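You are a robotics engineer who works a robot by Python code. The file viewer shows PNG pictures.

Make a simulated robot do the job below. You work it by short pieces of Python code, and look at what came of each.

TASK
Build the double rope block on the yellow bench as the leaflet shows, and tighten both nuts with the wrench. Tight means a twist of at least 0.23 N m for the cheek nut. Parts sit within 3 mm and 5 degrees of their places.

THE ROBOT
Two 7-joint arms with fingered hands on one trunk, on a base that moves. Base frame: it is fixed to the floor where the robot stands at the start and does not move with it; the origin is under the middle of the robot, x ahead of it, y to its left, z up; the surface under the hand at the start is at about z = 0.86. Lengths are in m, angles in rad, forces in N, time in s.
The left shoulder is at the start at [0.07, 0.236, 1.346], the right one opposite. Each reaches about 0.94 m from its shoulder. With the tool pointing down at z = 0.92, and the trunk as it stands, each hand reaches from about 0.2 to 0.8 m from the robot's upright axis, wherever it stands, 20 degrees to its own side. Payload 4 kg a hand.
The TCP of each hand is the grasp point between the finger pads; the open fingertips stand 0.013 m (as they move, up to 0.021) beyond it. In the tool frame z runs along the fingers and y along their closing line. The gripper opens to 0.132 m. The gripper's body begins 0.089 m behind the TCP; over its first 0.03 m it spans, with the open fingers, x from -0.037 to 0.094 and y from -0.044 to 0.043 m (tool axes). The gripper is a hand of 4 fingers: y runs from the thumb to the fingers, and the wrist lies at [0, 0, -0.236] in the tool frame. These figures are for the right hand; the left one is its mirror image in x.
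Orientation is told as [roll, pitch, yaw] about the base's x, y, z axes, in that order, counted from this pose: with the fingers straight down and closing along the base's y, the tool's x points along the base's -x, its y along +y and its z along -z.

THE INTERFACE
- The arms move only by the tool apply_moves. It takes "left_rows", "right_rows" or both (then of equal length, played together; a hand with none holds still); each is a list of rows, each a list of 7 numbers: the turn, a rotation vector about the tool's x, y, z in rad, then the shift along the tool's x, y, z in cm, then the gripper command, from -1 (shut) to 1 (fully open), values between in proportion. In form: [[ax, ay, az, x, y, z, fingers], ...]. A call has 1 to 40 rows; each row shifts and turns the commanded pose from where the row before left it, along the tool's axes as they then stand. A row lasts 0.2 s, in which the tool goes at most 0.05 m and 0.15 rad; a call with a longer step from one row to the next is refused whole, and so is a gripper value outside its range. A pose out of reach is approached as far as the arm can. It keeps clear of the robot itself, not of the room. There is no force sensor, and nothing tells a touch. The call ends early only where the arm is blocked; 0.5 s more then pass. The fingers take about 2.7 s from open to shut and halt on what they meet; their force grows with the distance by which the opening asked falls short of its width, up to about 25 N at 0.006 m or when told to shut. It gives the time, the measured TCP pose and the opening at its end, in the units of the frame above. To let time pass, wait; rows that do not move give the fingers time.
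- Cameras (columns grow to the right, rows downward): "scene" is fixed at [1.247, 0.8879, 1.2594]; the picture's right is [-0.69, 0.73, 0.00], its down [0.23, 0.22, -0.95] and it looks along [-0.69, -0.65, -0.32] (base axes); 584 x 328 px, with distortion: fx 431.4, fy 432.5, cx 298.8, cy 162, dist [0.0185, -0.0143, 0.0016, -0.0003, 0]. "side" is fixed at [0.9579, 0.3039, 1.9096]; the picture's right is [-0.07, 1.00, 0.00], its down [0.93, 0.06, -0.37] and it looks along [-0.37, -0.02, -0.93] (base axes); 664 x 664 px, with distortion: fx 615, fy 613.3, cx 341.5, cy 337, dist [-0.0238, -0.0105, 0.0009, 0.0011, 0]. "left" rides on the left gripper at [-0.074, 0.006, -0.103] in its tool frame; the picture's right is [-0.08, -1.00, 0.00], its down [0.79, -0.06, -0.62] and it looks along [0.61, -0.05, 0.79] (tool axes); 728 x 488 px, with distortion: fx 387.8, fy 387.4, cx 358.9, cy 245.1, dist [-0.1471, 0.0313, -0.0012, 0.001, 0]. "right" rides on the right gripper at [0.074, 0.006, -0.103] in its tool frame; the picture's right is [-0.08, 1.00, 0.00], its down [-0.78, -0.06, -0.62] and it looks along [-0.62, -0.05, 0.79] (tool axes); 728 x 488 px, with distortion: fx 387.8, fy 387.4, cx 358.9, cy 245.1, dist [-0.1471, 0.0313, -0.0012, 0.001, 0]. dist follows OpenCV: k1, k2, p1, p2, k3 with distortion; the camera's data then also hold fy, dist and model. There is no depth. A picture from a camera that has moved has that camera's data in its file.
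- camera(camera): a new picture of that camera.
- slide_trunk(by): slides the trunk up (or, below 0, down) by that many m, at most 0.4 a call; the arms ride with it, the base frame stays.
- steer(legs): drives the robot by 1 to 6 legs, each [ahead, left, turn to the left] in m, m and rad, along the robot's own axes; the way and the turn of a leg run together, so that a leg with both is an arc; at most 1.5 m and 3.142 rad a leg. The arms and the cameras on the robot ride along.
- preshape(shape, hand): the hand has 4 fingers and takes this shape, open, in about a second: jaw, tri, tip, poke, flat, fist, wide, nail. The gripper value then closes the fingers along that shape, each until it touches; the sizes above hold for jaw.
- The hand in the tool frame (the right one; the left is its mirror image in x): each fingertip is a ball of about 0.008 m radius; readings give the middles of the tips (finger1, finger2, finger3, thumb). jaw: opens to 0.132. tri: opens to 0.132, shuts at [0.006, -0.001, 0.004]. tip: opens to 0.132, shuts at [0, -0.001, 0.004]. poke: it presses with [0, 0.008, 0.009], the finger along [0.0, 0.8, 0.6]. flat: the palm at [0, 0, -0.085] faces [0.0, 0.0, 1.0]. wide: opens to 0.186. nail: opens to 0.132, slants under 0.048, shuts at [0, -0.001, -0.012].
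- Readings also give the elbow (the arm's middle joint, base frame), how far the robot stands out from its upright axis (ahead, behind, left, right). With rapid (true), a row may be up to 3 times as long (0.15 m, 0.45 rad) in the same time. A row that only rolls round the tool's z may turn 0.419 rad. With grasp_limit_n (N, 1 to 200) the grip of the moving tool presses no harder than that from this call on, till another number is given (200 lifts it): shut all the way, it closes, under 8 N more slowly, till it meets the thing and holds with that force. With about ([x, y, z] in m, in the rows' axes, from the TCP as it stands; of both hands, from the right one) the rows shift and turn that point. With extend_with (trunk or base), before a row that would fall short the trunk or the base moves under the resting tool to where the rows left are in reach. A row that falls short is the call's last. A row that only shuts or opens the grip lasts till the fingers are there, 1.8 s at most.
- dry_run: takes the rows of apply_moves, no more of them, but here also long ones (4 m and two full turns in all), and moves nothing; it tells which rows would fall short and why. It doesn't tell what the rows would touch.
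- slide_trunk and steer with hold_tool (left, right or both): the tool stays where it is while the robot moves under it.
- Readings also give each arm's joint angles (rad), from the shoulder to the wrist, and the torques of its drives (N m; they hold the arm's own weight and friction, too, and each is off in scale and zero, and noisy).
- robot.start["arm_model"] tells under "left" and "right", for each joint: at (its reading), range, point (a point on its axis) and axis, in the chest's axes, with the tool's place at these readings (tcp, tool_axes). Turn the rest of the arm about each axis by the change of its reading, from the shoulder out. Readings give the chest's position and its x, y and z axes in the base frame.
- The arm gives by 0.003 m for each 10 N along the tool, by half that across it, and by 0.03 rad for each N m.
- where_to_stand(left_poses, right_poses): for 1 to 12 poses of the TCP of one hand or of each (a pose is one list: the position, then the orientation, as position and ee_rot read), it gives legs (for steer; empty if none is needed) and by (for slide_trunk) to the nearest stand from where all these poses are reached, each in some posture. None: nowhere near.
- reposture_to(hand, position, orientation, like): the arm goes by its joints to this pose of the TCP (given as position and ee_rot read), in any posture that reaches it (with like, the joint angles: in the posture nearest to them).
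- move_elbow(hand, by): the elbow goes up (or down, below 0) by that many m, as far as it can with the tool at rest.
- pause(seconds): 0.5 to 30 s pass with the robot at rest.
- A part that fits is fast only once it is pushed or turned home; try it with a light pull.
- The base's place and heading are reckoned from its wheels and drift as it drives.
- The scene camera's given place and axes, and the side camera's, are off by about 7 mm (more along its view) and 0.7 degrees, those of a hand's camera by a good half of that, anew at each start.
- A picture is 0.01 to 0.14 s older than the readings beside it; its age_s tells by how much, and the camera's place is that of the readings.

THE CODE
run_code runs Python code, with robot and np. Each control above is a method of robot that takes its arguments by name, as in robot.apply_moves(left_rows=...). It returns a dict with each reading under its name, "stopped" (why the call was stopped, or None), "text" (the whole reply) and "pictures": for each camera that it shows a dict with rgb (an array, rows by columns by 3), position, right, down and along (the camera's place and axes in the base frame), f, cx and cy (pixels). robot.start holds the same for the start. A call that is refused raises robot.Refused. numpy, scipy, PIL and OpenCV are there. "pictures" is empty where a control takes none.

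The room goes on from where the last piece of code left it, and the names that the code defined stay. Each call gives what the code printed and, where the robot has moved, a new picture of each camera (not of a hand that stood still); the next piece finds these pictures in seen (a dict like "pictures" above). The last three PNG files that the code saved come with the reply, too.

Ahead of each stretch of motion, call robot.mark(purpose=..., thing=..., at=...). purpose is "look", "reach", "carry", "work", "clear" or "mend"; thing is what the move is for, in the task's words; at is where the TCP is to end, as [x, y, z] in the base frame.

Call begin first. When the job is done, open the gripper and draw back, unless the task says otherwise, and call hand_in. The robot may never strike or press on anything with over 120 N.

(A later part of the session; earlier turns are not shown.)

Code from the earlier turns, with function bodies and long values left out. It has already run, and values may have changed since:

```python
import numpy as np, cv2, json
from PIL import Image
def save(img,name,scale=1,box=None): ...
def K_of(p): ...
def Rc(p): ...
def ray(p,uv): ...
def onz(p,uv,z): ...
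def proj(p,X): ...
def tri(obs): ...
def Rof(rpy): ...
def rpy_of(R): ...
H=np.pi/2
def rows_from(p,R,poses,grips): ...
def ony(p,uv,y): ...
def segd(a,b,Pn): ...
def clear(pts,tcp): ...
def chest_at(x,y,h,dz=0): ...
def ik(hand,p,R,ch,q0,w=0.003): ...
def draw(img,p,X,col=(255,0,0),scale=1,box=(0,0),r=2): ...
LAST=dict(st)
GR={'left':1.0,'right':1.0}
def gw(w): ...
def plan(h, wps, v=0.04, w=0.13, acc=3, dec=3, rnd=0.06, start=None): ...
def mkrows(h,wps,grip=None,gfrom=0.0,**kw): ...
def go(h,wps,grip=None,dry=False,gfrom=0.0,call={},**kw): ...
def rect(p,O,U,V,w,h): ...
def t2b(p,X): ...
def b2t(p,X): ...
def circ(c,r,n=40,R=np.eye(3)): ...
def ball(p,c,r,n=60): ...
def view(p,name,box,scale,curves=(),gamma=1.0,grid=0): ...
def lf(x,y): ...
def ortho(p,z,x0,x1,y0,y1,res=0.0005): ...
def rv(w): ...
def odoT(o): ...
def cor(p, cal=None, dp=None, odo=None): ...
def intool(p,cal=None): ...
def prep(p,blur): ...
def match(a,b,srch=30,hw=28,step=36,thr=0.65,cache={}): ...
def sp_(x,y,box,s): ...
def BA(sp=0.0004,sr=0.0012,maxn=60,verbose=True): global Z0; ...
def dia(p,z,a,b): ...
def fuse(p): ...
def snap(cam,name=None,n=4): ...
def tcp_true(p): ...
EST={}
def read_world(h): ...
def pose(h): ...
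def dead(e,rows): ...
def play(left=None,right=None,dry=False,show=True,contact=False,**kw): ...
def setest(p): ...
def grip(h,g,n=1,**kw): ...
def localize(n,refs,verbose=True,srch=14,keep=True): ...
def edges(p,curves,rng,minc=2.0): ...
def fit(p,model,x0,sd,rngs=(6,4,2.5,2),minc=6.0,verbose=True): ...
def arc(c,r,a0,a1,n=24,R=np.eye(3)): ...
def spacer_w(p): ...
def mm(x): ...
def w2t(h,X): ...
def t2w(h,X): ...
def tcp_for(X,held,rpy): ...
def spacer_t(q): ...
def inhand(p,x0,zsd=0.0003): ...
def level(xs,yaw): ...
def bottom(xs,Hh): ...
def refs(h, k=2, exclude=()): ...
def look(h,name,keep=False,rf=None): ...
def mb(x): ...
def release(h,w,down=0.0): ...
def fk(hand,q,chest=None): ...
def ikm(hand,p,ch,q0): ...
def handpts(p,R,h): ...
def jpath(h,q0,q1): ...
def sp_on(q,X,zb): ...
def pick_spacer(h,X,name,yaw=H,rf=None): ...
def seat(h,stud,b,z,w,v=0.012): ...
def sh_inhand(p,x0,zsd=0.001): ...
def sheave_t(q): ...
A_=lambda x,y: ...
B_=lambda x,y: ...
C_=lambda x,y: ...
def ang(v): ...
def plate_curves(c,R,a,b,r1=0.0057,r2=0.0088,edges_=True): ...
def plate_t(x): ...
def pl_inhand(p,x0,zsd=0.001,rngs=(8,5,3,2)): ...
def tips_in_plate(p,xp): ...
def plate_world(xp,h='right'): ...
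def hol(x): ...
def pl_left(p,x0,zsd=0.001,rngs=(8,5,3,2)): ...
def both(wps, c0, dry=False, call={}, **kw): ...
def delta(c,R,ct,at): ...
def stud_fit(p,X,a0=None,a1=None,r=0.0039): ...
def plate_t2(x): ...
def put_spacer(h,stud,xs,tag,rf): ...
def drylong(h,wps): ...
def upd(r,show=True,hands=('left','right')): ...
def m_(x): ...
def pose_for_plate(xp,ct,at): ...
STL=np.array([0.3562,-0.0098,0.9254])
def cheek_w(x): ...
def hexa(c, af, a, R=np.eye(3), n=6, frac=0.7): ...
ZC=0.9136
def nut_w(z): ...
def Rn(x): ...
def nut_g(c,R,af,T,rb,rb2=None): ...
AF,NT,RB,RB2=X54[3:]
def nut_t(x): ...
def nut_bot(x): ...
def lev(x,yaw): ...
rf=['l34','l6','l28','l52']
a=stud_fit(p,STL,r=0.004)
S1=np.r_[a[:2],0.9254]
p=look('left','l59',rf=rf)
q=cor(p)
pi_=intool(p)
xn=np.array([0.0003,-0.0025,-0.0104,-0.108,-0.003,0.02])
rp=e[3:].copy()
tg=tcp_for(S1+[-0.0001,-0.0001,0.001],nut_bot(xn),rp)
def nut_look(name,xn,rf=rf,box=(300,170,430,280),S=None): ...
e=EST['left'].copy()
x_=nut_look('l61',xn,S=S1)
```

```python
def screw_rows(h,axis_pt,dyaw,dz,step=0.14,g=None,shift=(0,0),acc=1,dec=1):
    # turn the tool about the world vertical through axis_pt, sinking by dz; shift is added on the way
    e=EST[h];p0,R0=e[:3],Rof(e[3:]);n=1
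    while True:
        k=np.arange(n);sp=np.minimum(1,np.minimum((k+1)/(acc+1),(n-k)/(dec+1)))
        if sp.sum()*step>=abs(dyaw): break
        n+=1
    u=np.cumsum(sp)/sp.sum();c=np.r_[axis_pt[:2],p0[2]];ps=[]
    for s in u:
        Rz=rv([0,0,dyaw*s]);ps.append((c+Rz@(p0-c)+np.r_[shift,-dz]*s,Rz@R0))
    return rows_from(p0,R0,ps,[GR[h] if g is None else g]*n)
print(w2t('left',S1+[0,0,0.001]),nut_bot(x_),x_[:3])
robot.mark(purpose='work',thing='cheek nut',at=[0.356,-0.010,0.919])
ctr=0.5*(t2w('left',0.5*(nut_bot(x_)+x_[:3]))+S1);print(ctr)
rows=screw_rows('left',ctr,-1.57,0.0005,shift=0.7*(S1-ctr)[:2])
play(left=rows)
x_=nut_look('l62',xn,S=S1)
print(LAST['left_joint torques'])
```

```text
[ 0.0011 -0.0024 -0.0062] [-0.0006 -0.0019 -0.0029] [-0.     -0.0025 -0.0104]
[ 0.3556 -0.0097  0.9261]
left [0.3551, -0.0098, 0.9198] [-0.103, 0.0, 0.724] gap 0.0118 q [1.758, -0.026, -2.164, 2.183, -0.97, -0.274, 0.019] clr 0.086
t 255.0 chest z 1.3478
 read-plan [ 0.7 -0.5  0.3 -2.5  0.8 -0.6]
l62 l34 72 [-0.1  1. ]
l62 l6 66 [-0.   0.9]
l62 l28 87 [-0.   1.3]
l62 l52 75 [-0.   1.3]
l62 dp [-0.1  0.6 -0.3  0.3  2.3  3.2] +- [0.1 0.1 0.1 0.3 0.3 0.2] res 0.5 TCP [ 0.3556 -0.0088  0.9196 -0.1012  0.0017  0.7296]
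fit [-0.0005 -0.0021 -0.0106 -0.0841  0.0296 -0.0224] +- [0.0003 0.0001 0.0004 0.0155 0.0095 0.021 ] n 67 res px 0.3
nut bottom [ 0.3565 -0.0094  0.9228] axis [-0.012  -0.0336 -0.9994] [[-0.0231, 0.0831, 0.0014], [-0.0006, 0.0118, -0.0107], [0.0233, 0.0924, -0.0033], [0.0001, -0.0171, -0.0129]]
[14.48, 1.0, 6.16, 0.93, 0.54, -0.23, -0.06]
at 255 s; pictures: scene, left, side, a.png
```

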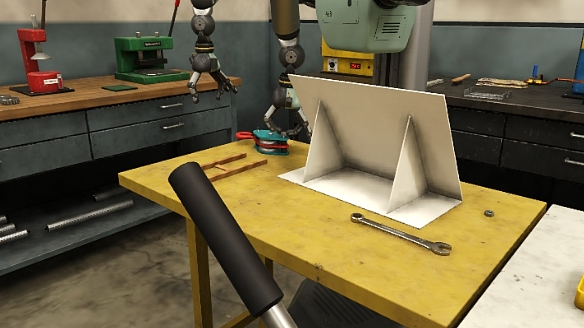

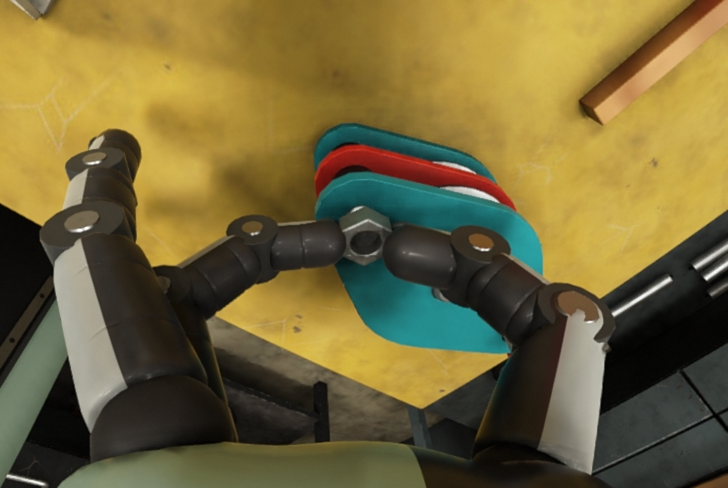

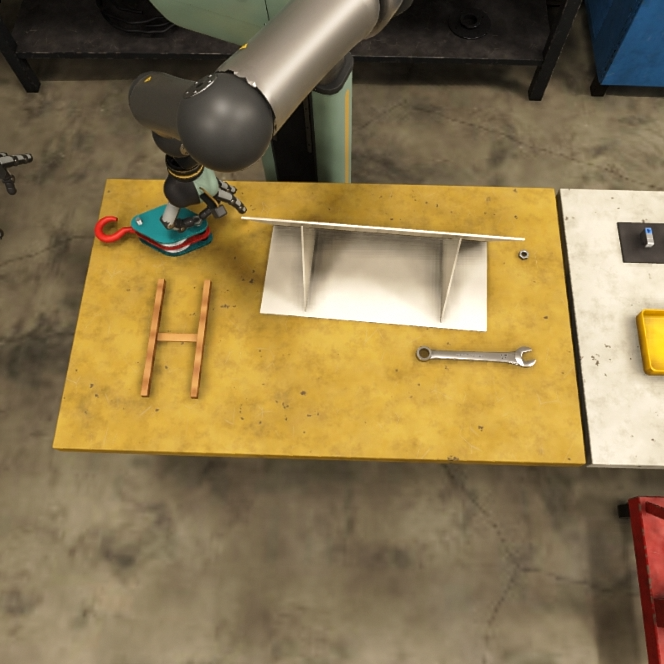

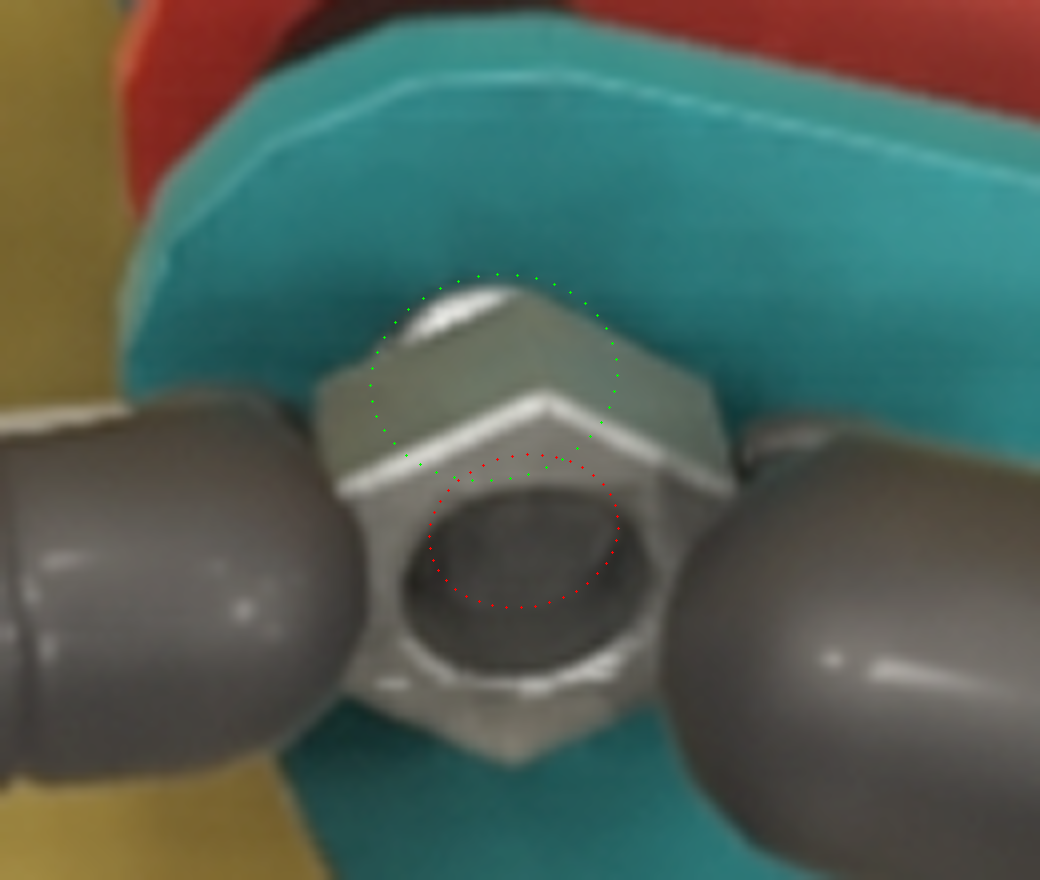

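```python
print(w2t('left',S1+[0,0,0.001]),nut_bot(x_),x_[:3])
ctr=0.5*(t2w('left',0.5*(nut_bot(x_)+x_[:3]))+S1);print(ctr)
rows=screw_rows('left',ctr,-2.8,0.0008,shift=0.5*(S1-ctr)[:2],step=0.145)
play(left=rows,dry=True)
play(left=rows)
x_=nut_look('l63',x_,S=S1)
print(LAST['left_joint torques'])
```

```text
[ 0.0005 -0.0021 -0.0066] [-0.0003 -0.0014 -0.0031] [-0.0005 -0.0021 -0.0106]
[ 0.3563 -0.0097  0.926 ]
21 every row is in reach
left fingertips at the last pose, as now bent (base frame): [[0.418, -0.071, 0.908], [0.369, -0.017, 0.927], [0.449, -0.035, 0.911], [0.343, -0.003, 0.932]]
left [0.3566, -0.0124, 0.9207] [-0.105, -0.002, -2.07] gap 0.012 q [1.915, -0.113, -2.304, 2.063, -0.707, 0.077, -2.84] clr 0.091
t 259.7 chest z 1.3467
 read-plan [ 0.1 -1.   1.9 -3.8 -3.7  3. ]
l63 l34 30 [ 0.2 -0.5]
l63 l6 30 [ 0.2 -0.6]
l63 l28 7 [-1.1  0. ]
l63 l52 9 [-1.3 -0.2]
l63 dp [-0.7  0.5 -1.2 -1.4 -1.3 -0.8] +- [0.3 0.3 0.1 1.5 1.2 0.6] res 0.69 TCP [ 0.3571 -0.0113  0.9194 -0.102  -0.0026 -2.0688]
fit [-0.0008 -0.0025 -0.0105 -0.0606 -0.0641 -0.0621] +- [0.0002 0.0001 0.0002 0.014  0.0084 0.0187] n 64 res px 0.19
nut bottom [ 0.355  -0.0116  0.9226] axis [-0.0681 -0.0389 -0.9969] [[-0.0231, 0.0831, 0.0014], [-0.0006, 0.0118, -0.0107], [0.0233, 0.0924, -0.0033], [0.0001, -0.0171, -0.0129]]
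[15.27, 2.67, 4.18, -0.42, -0.62, -0.2, -0.06]
at 260 s; pictures: scene, left, side, a.png
```

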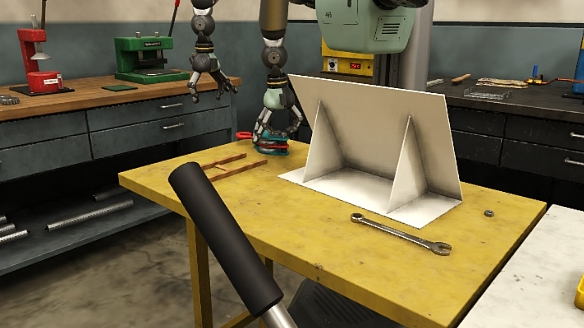

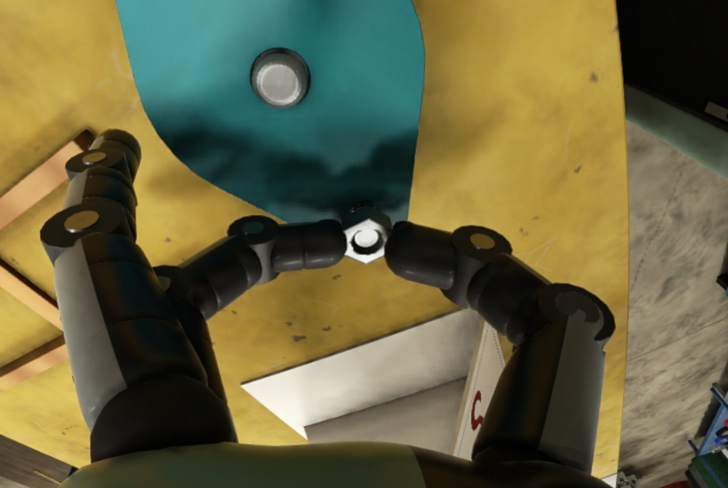

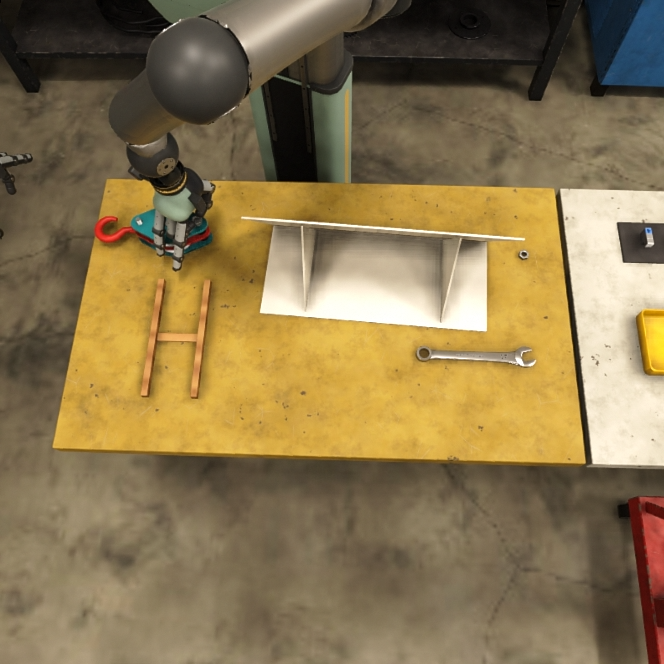

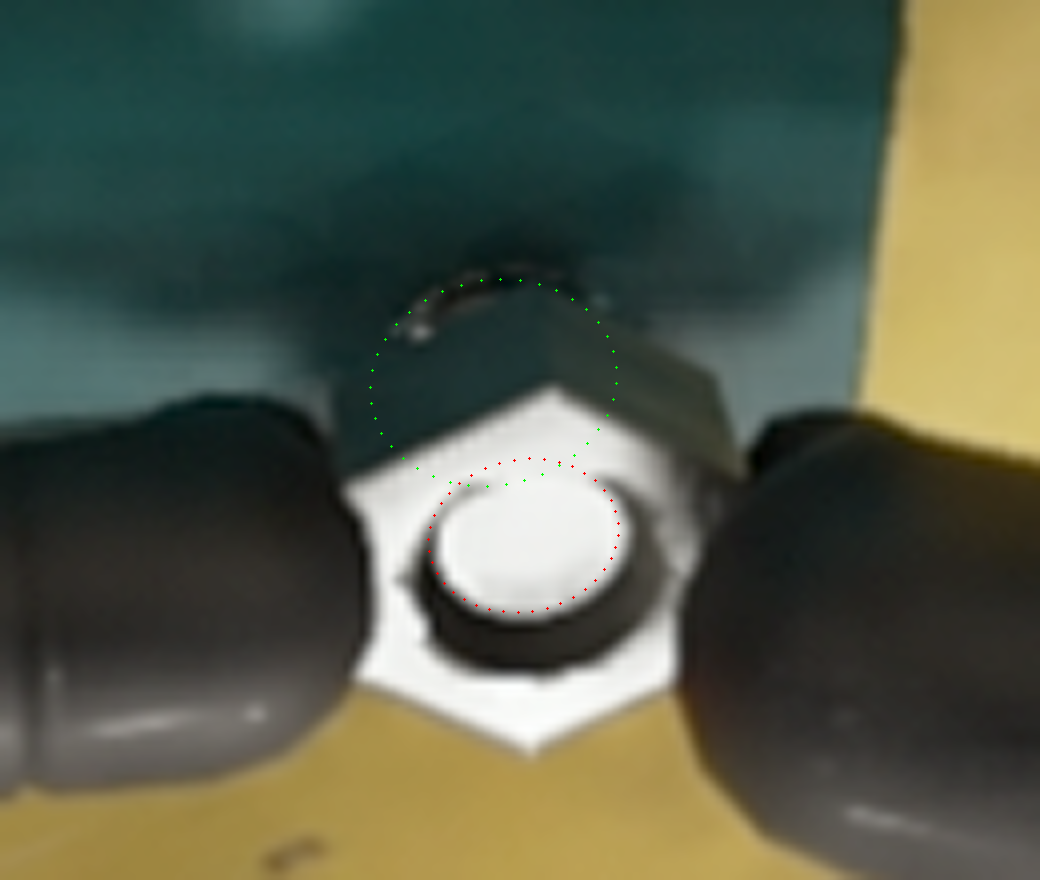

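```python
e=EST['left'].copy()
play(left=[[0,0,0,0,0,-0.1,-1.0],[0]*6+[gw(0.032)]],show=False)
go('left',[np.r_[S1[0],S1[1],0.938,0,0,-2.07]],v=0.01,w=0.06,acc=1,dec=1)
upd(robot.preshape(shape='tip',hand='left'),hands=('left',));GR['left']=1.0
p=look('left','l64',rf=rf);q=cor(p)
def nutw(x): # world: x,y,ztop,angle of a flat's normal
    c=np.array(x[:3]);return hexa(c,AF,x[3],n=8)
view(q,'a.png',(300,170,430,280),8,gamma=0.7,curves=[circ(S1,0.0041),circ(np.r_[S1[:2],ZC],0.0057)]+nutw([S1[0],S1[1],0.9296,-2.07+H]))
```

```text
left [0.3547, -0.0106, 0.9378] [0.0, 0.003, -2.074] gap 0.0325 q [1.97, -0.129, -2.265, 2.161, -0.744, -0.031, -2.752] clr 0.089
t 262.4 chest z 1.3459
 read-plan [-0.6  0.4 -0.2  0.   3.  -1.4]
left [0.3552, -0.0105, 0.9374] [-0.002, 0.003, -2.074] gap 0.1318 q [1.97, -0.129, -2.265, 2.159, -0.744, -0.03, -2.752] clr 0.089
t 263.3 chest z 1.3459
l64 l34 41 [ 0.4 -0.8]
l64 l6 31 [ 0.5 -0.8]
l64 l28 16 [ 0.2 -0.4]
l64 l52 15 [ 0.2 -0.7]
l64 dp [ 0.6 -0.6 -0.5  0.1 -0.1  0.2] +- [0.2 0.2 0.1 0.8 0.8 0.4] res 0.62 TCP [ 0.3565 -0.0096  0.9368 -0.0019  0.002  -2.0722]
at 263 s; pictures: scene, left, side, a.png
```

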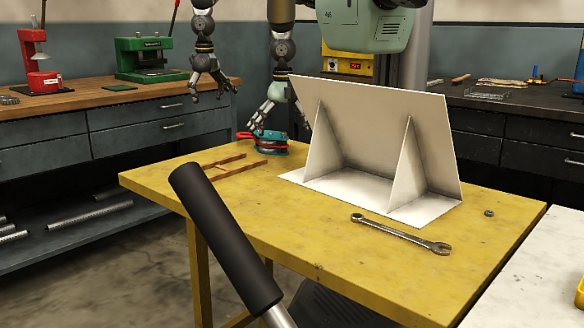

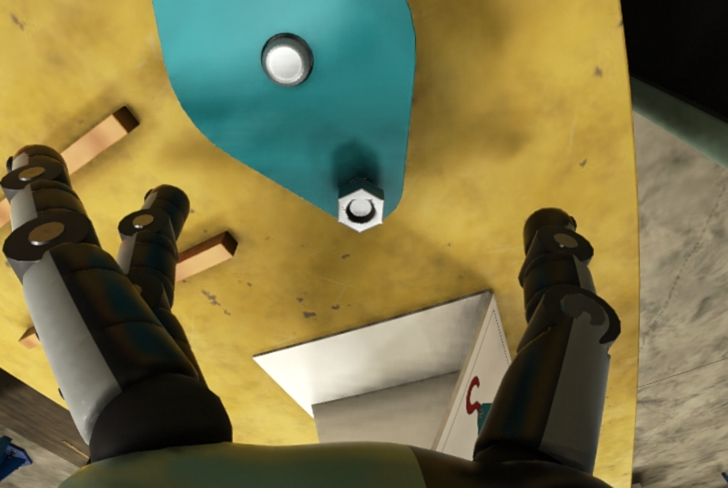

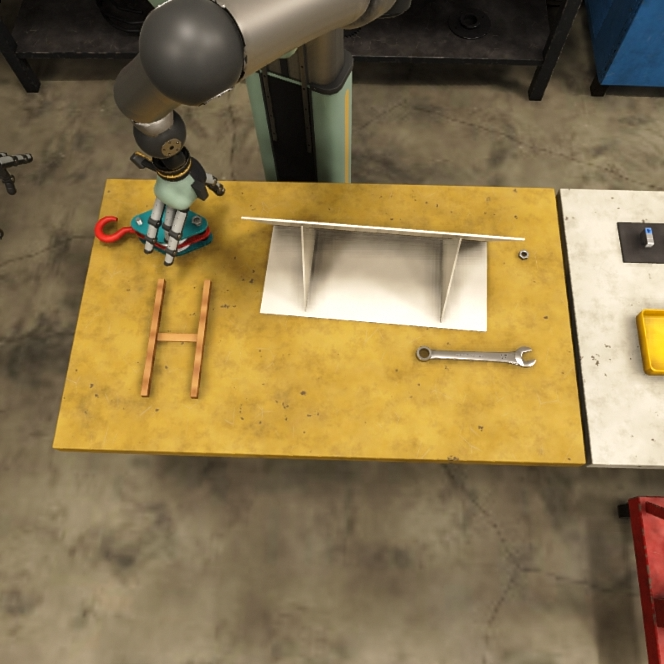

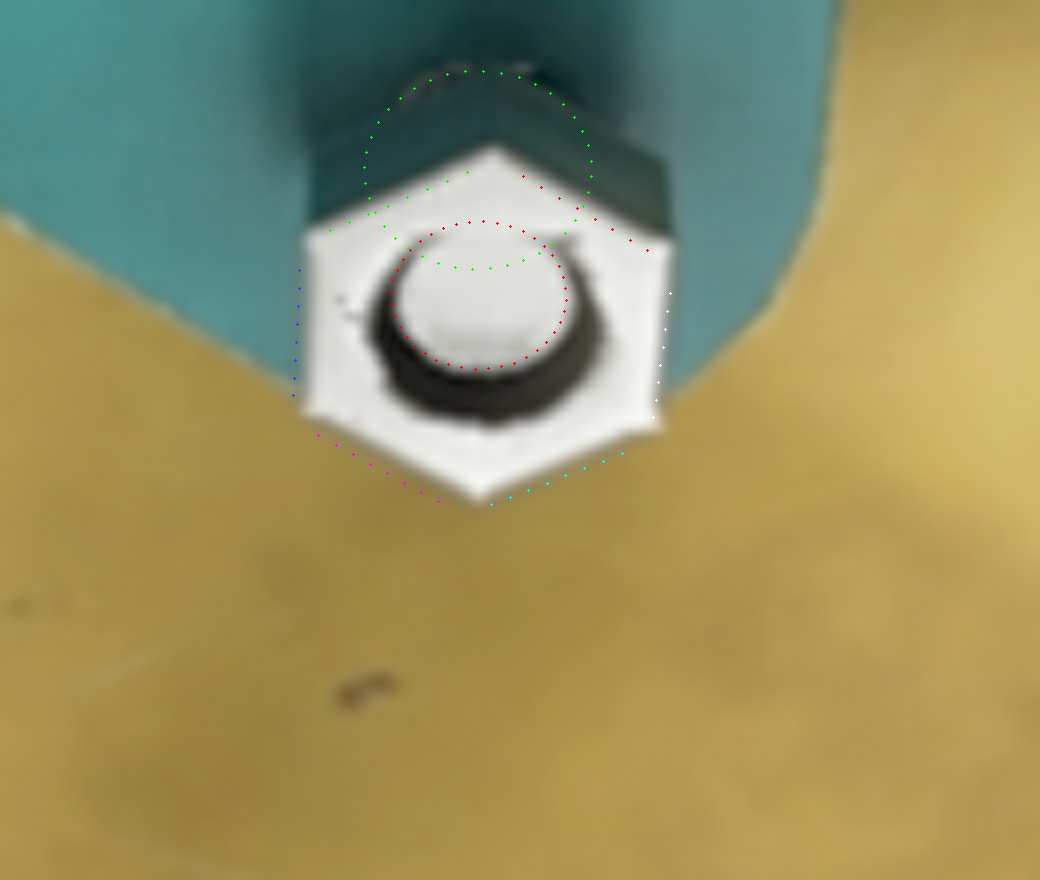

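```python
def nut_on(q,S,zt,a,sdz=0.002,rngs=(4,3,2,1.5)):
    # stud top + nut top face; x = [x,y,ztop,angle]
    d=np.array(q['position'])-S;az=np.arctan2(d[1],d[0])
    def m(x):
        top=np.r_[x[:2],0.9254];cv=hexa(np.array(x[:3]),AF,x[3],n=8)
        if zt>0.9259: cv.append(arc(top,0.0041,az+np.pi-1.3,az+np.pi+1.3,16))
        else: cv.append(circ(top,0.0041,24))
        return cv
    x=fit(q,m,[S[0],S[1],zt,a],[.001,.001,sdz,.15],rngs=rngs,minc=3)
    return x,m(x)
x,cv=nut_on(q,S1,0.9285,-2.07+H)
def roll_rows(dyaw,g,step=0.41,acc=1,dec=1):
    n=1
    while True:
        k=np.arange(n);sp=np.minimum(1,np.minimum((k+1)/(acc+1),(n-k)/(dec+1)))
        if sp.sum()*step>=abs(dyaw): break
        n+=1
    return [[0,0,float(-dyaw*s/sp.sum()),0,0,0,g] for s in sp]
yw=(x[3]-H)+5*np.pi/3;print(yw,yw-EST['left'][5])
robot.mark(purpose='work',thing='cheek nut',at=[0.356,-0.010,0.929])
rows=roll_rows(yw-EST['left'][5],gw(0.029))
play(left=rows,dry=True)
play(left=rows)
p=look('left','l65',rf=rf);q=cor(p)
x2,cv=nut_on(q,np.r_[x[:2],0.9254],x[2],x[3]);print(w2t('left',x2[:3]),LAST['left_fingertips'])
view(q,'a.png',(300,160,430,270),8,gamma=0.7,curves=cv)
```

```text
fit [ 0.3561 -0.0098  0.9278 -0.4626] +- [0.0001 0.0001 0.0002 0.023 ] n 58 res px 0.36
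3.202602563350782 5.274762600379287
14 every row is in reach
left fingertips at the last pose, as now bent (base frame): [[0.339, -0.113, 0.948], [0.36, -0.083, 0.931], [0.385, -0.112, 0.949], [0.352, 0.064, 0.933]]
left [0.3558, -0.01, 0.9375] [-0.003, 0.003, -3.081] gap 0.0293 q [1.604, 0.086, -1.932, 2.122, -1.25, -0.157, 2.402] clr 0.088
t 266.6 chest z 1.3449
 read-plan [ 0.1  0.4  0.7 -0.4  3.5  2.2]
l65 l34 59 [-1.1 -0.6]
l65 l6 15 [-1.  -0.8]
l65 l28 2 [-3.1  0.8]
l65 l52 38 [-1.2 -0.4]
l65 dp [ 0.  -0.7 -1.1 -0.2 -0.   1.5] +- [0.1 0.2 0.2 0.8 0.8 0.5] res 0.68 TCP [ 0.3566 -0.0093  0.9377 -0.0032  0.0015 -3.0763]
fit [ 0.3562 -0.0099  0.9274 -0.4307] +- [0.0001 0.0001 0.0002 0.0218] n 58 res px 0.29
[-0.0004  0.0006  0.0103] [[-0.0233, 0.1011, -0.0111], [-0.0005, 0.0234, 0.0058], [0.0228, 0.1015, -0.0103], [-0.0001, -0.0245, 0.004]]
at 267 s; pictures: scene, left, side, a.png
```

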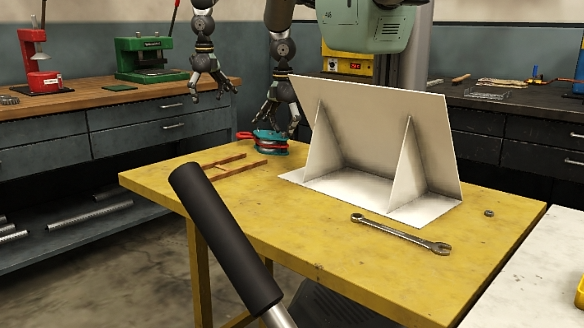

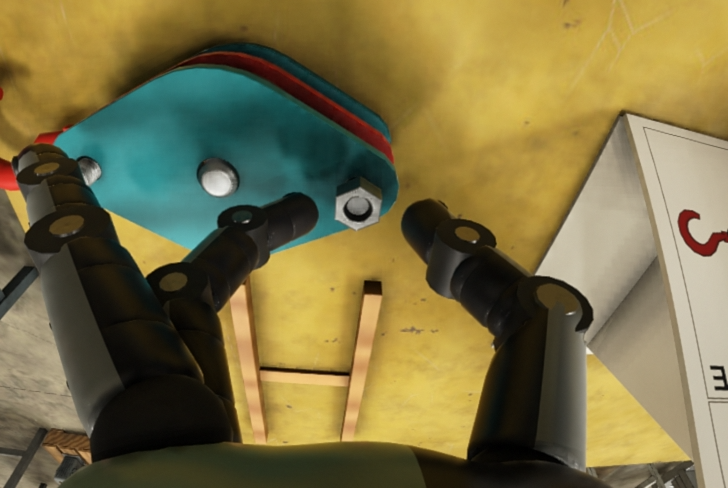

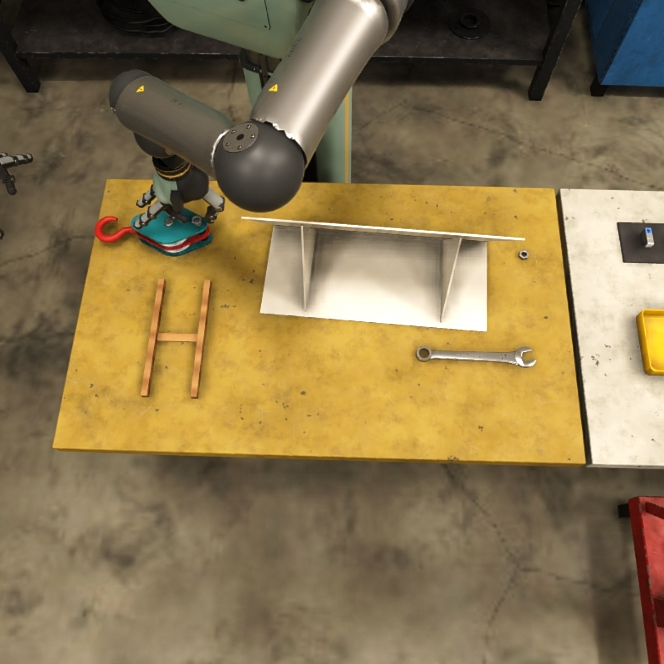

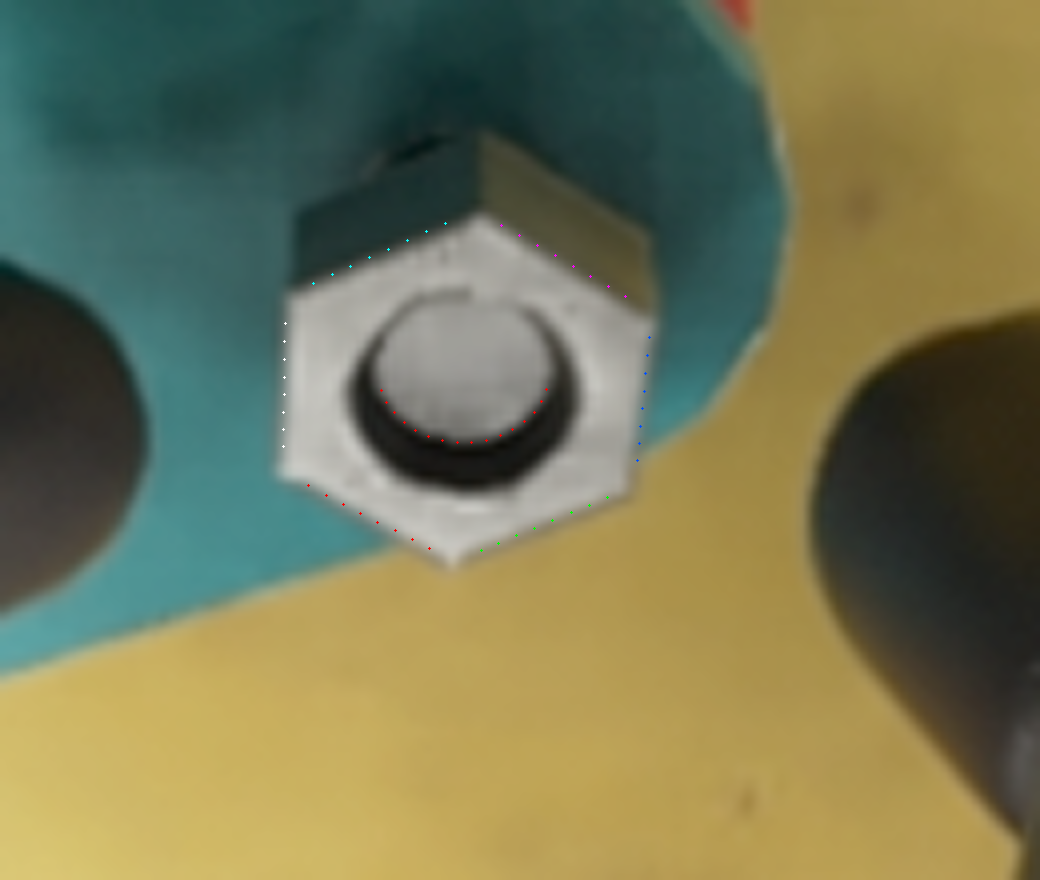

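```python
S1=np.array([0.3562,-0.0099,0.9254])
e=EST['left'].copy()
go('left',[np.r_[e[:2]+0.8*(S1[:2]-e[:2]),0.9285,0,0,e[5]]],v=0.006,acc=0,dec=1,call=dict(show=False))
grip('left',-1,grasp_limit_n=5)
print(LAST['left_fingertips'])
p=look('left','l66',rf=rf);q=cor(p);im0=view(q,None,(290,160,440,270),5,gamma=0.7)
play(left=roll_rows(-5*np.pi/3,-1.0,step=0.38))
print(LAST['left_fingertips'],LAST['left_joint torques'])
p=look('left','l67',rf=rf);q=cor(p)
x3,cv=nut_on(q,S1,0.9264,x2[3]);print(w2t('left',x3[:3]))
im1=view(q,None,(290,160,440,270),5,gamma=0.7,curves=cv)
Image.fromarray(np.hstack([im0,im1])).save('a.png')
```

```text
left [0.3567, -0.0116, 0.9281] [-0.004, 0.0, -3.084] gap 0.0123 q [1.583, 0.082, -1.948, 2.103, -1.239, -0.178, 2.381] clr 0.09
t 269.2 chest z 1.345
 read-plan [ 0.7 -0.7 -0.4 -3.2  0.  -3. ]
[[-0.024, 0.0947, -0.0054], [0.0006, 0.014, 0.0048], [0.0231, 0.0945, -0.0069], [-0.0002, -0.0156, 0.0046]]
l66 l34 54 [-0.6  0.2]
l66 l6 10 [-0.9  0.2]
l66 l28 2 [-1.5  0.9]
l66 l52 35 [-0.7  0.3]
l66 dp [-0.8  0.2  0.1 -0.2 -0.2  0.1] +- [0.1 0.2 0.2 0.8 0.8 0.5] res 0.66 TCP [ 0.3565 -0.0101  0.9279 -0.0033  0.0005 -3.0816]
left [0.356, -0.0115, 0.9294] [-0.002, 0.0, -2.041] gap 0.0 q [1.944, -0.134, -2.274, 2.145, -0.747, -0.047, -2.728] clr 0.09
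t 272.7 chest z 1.3448
 read-plan [ 0.4 -0.6  1.5 -0.7 -3.1 -4. ]
[[-0.0233, 0.0896, -0.0024], [0.0004, 0.006, 0.0044], [0.023, 0.0902, -0.0028], [-0.0004, -0.0062, 0.0033]] [15.39, 3.82, 6.31, 0.28, 0.07, -0.13, -0.04]
l67 l34 29 [-0.9 -0.3]
l67 l6 22 [-0.7 -0.2]
l67 l28 16 [-1.6 -0.1]
l67 l52 24 [-1.5 -0.2]
l67 dp [-1.3  0.2 -0.6 -0.5 -0.8 -1.6] +- [0.3 0.2 0.1 1.1 1.  0.5] res 0.63 TCP [ 0.3557 -0.0102  0.9283 -0.0002 -0.0003 -2.04  ]
fit [ 0.3558 -0.0088  0.9237 -0.2437] +- [0.0001 0.0001 0.0004 0.0493] n 18 res px 0.35
[ 0.0013 -0.0005  0.0046]
at 273 s; pictures: scene, left, side, a.png
```

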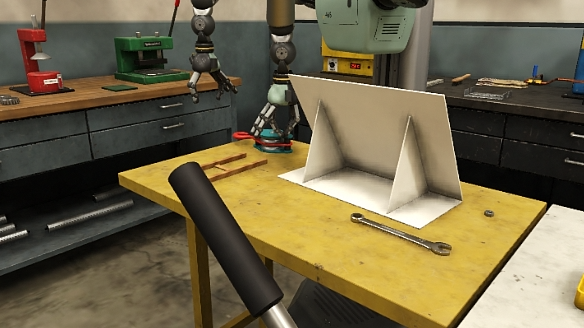

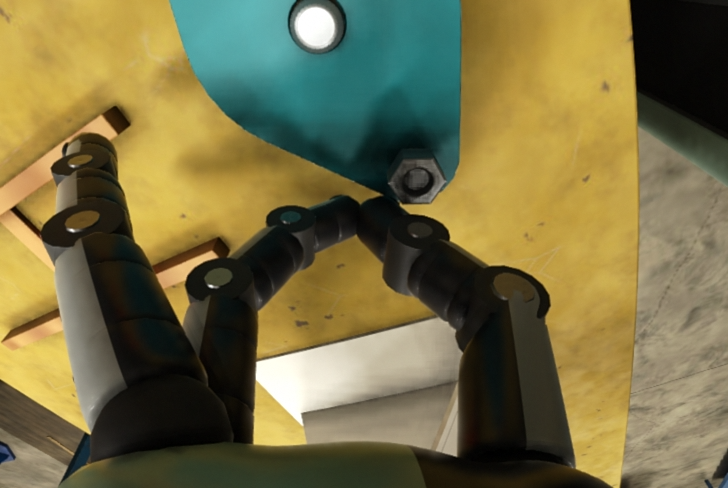

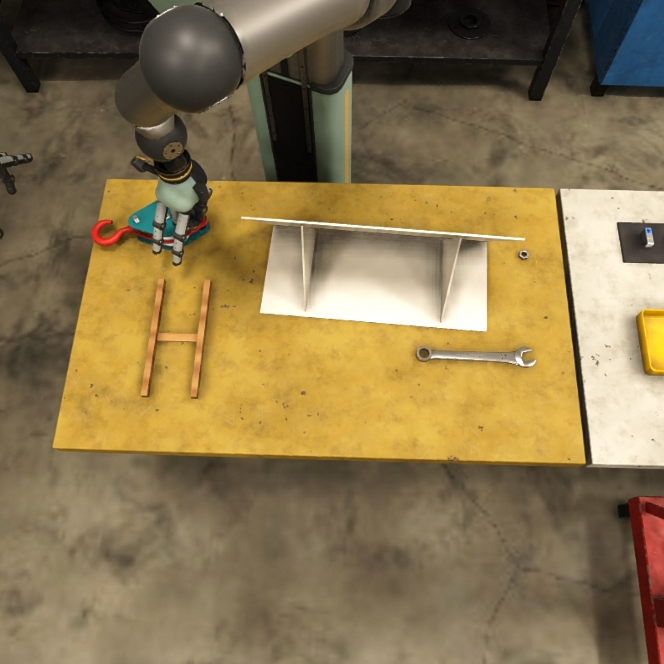

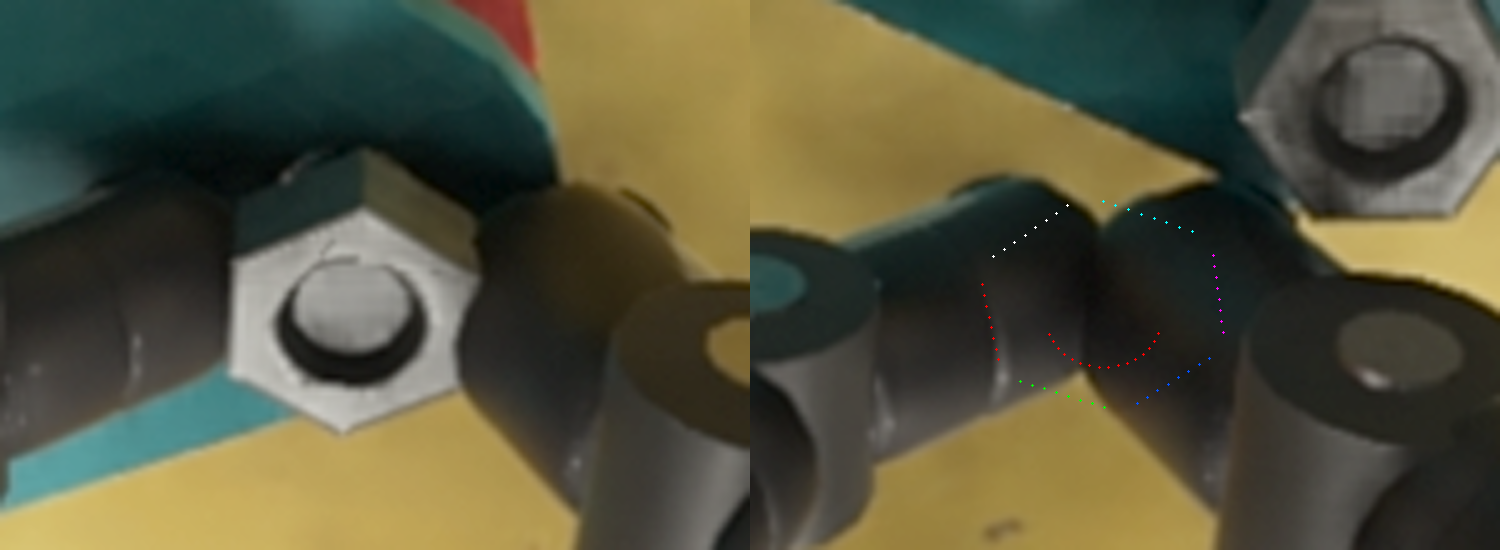

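```python
Sg=onz(q,np.array([[416.,179.]]),0.9254);Ag=onz(q,np.array([[316.,24.]]),0.9164);print(Sg,Ag)
Sg=np.ravel(Sg);Ag=np.ravel(Ag)
best=None
for a0 in(0,0.26,0.52,0.79):
    x4,cv=nut_on(q,Sg,0.9272,a0)
ax=fit(q,lambda x:[circ(np.r_[x[:2],0.9164],x[2],30)],[Ag[0],Ag[1],0.0062],[.002,.002,.0005],rngs=(4,3,2))
print('angle',np.arctan2(*(x4[:2]-ax[:2])[::-1]),np.linalg.norm(x4[:2]-ax[:2]))
view(q,'a.png',(280,0,480,230),4.5,gamma=0.7,curves=cv+[circ(np.r_[ax[:2],0.9164],ax[2])])
ps=snap('side','s5');view(ps,'b.png',(70,160,250,290),6)
```

```text
[ 0.3316 -0.0185  0.9254] [ 0.3431 -0.074   0.9164]
fit [ 0.3318 -0.0184  0.9271  0.1244] +- [0.0001 0.0002 0.0003 0.0192] n 48 res px 0.36
fit [ 0.3318 -0.0184  0.9272  0.1237] +- [0.0001 0.0001 0.0003 0.0186] n 46 res px 0.22
fit [ 0.3314 -0.0186  0.9276  0.1785] +- [0.0001 0.0001 0.0002 0.0247] n 43 res px 0.22
fit [ 0.3315 -0.0186  0.9277  1.1758] +- [0.0001 0.0001 0.0002 0.024 ] n 44 res px 0.27
fit [ 0.3434 -0.0734  0.0063] +- [0.0001 0.0001 0.0001] n 22 res px 0.2
angle 1.7857025478273942 0.05612721395920855
at 273 s; pictures: a.png, b.png
```

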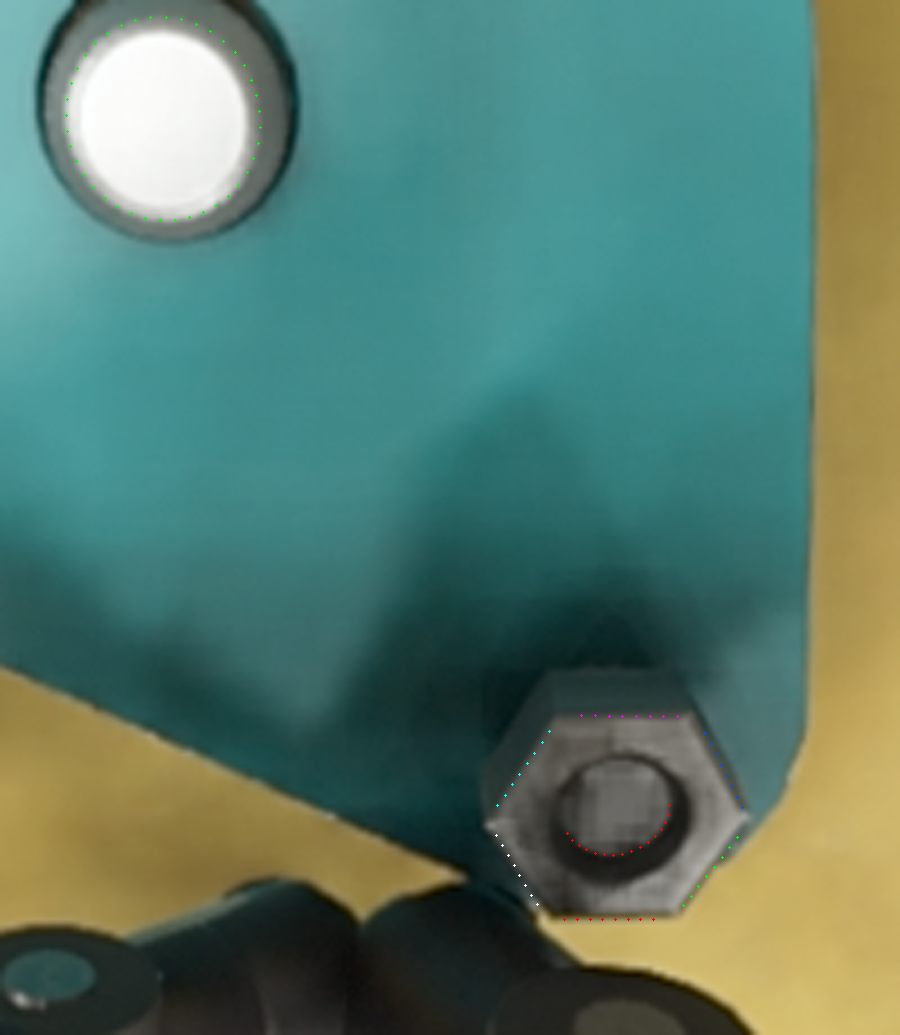

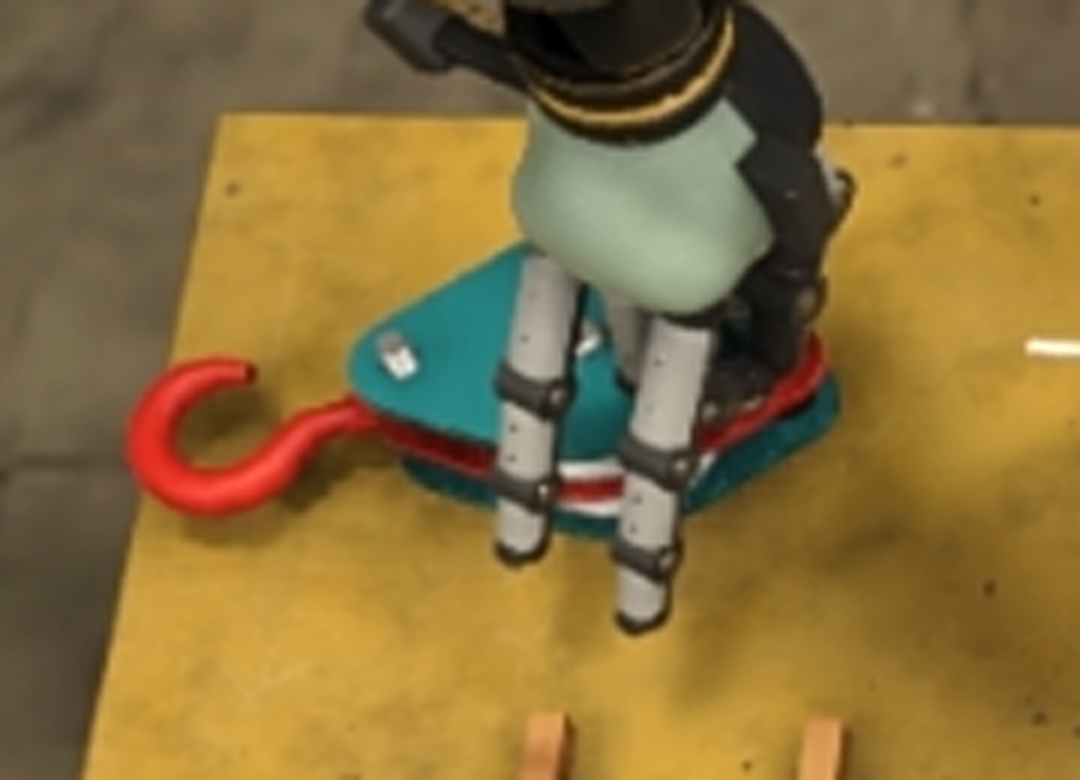

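```python
S1=np.array([0.3316,-0.0185,0.9254]);aN=0.15
robot.mark(purpose='mend',thing='cheek nut',at=[0.3316,-0.0185,0.928])
e=EST['left'].copy()
go('left',[np.r_[e[:2],0.944,0,0,e[5]],np.r_[S1[:2],0.944,0,0,e[5]+0.3]],v=0.012,rnd=0.005,acc=1,dec=1,grip=gw(0.029),gfrom=0.5,call=dict(show=False))
yw=aN-H+4*np.pi/3
play(left=roll_rows(yw-EST['left'][5],gw(0.029)))
rf=['l34','l6','l52','l58','l65']
p=look('left','l68',rf=rf);q=cor(p)
x2,cv=nut_on(q,S1,0.9274,aN);print(w2t('left',x2[:3]),LAST['left_fingertips'])
view(q,'a.png',(300,150,430,260),8,gamma=0.7,curves=cv)
```

```text
left [0.3322, -0.0188, 0.9423] [-0.002, -0.002, 2.777] gap 0.0301 q [1.618, 0.009, -1.943, 2.131, -1.23, -0.155, 2.056] clr 0.1
t 277.1 chest z 1.3516
 read-plan [ 0.5  0.1 -1.3 -1.5 -0.7 11.6]
l68 l34 103 [-0.1 -0.7]
l68 l6 71 [-0.2 -0.7]
l68 l52 120 [-0.1 -0.6]
l68 l58 147 [-0.1 -0.7]
l68 l65 101 [-0.1 -0.6]
l68 dp [-0.5 -0.6 -0.   0.4 -0.9 -0.1] +- [0.  0.1 0.1 0.2 0.2 0.1] res 0.48 TCP [ 0.3322 -0.0184  0.9426 -0.0027 -0.0013  2.7793]
fit [ 0.3318 -0.0191  0.9267  0.1709] +- [0.0001 0.     0.0002 0.0175] n 52 res px 0.11
[-0.      0.0009  0.0158] [[-0.0229, 0.1016, -0.0123], [-0.0002, 0.0237, 0.0056], [0.0226, 0.1019, -0.0126], [-0.0008, -0.0239, 0.003]]
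at 277 s; pictures: scene, left, side, a.png
```

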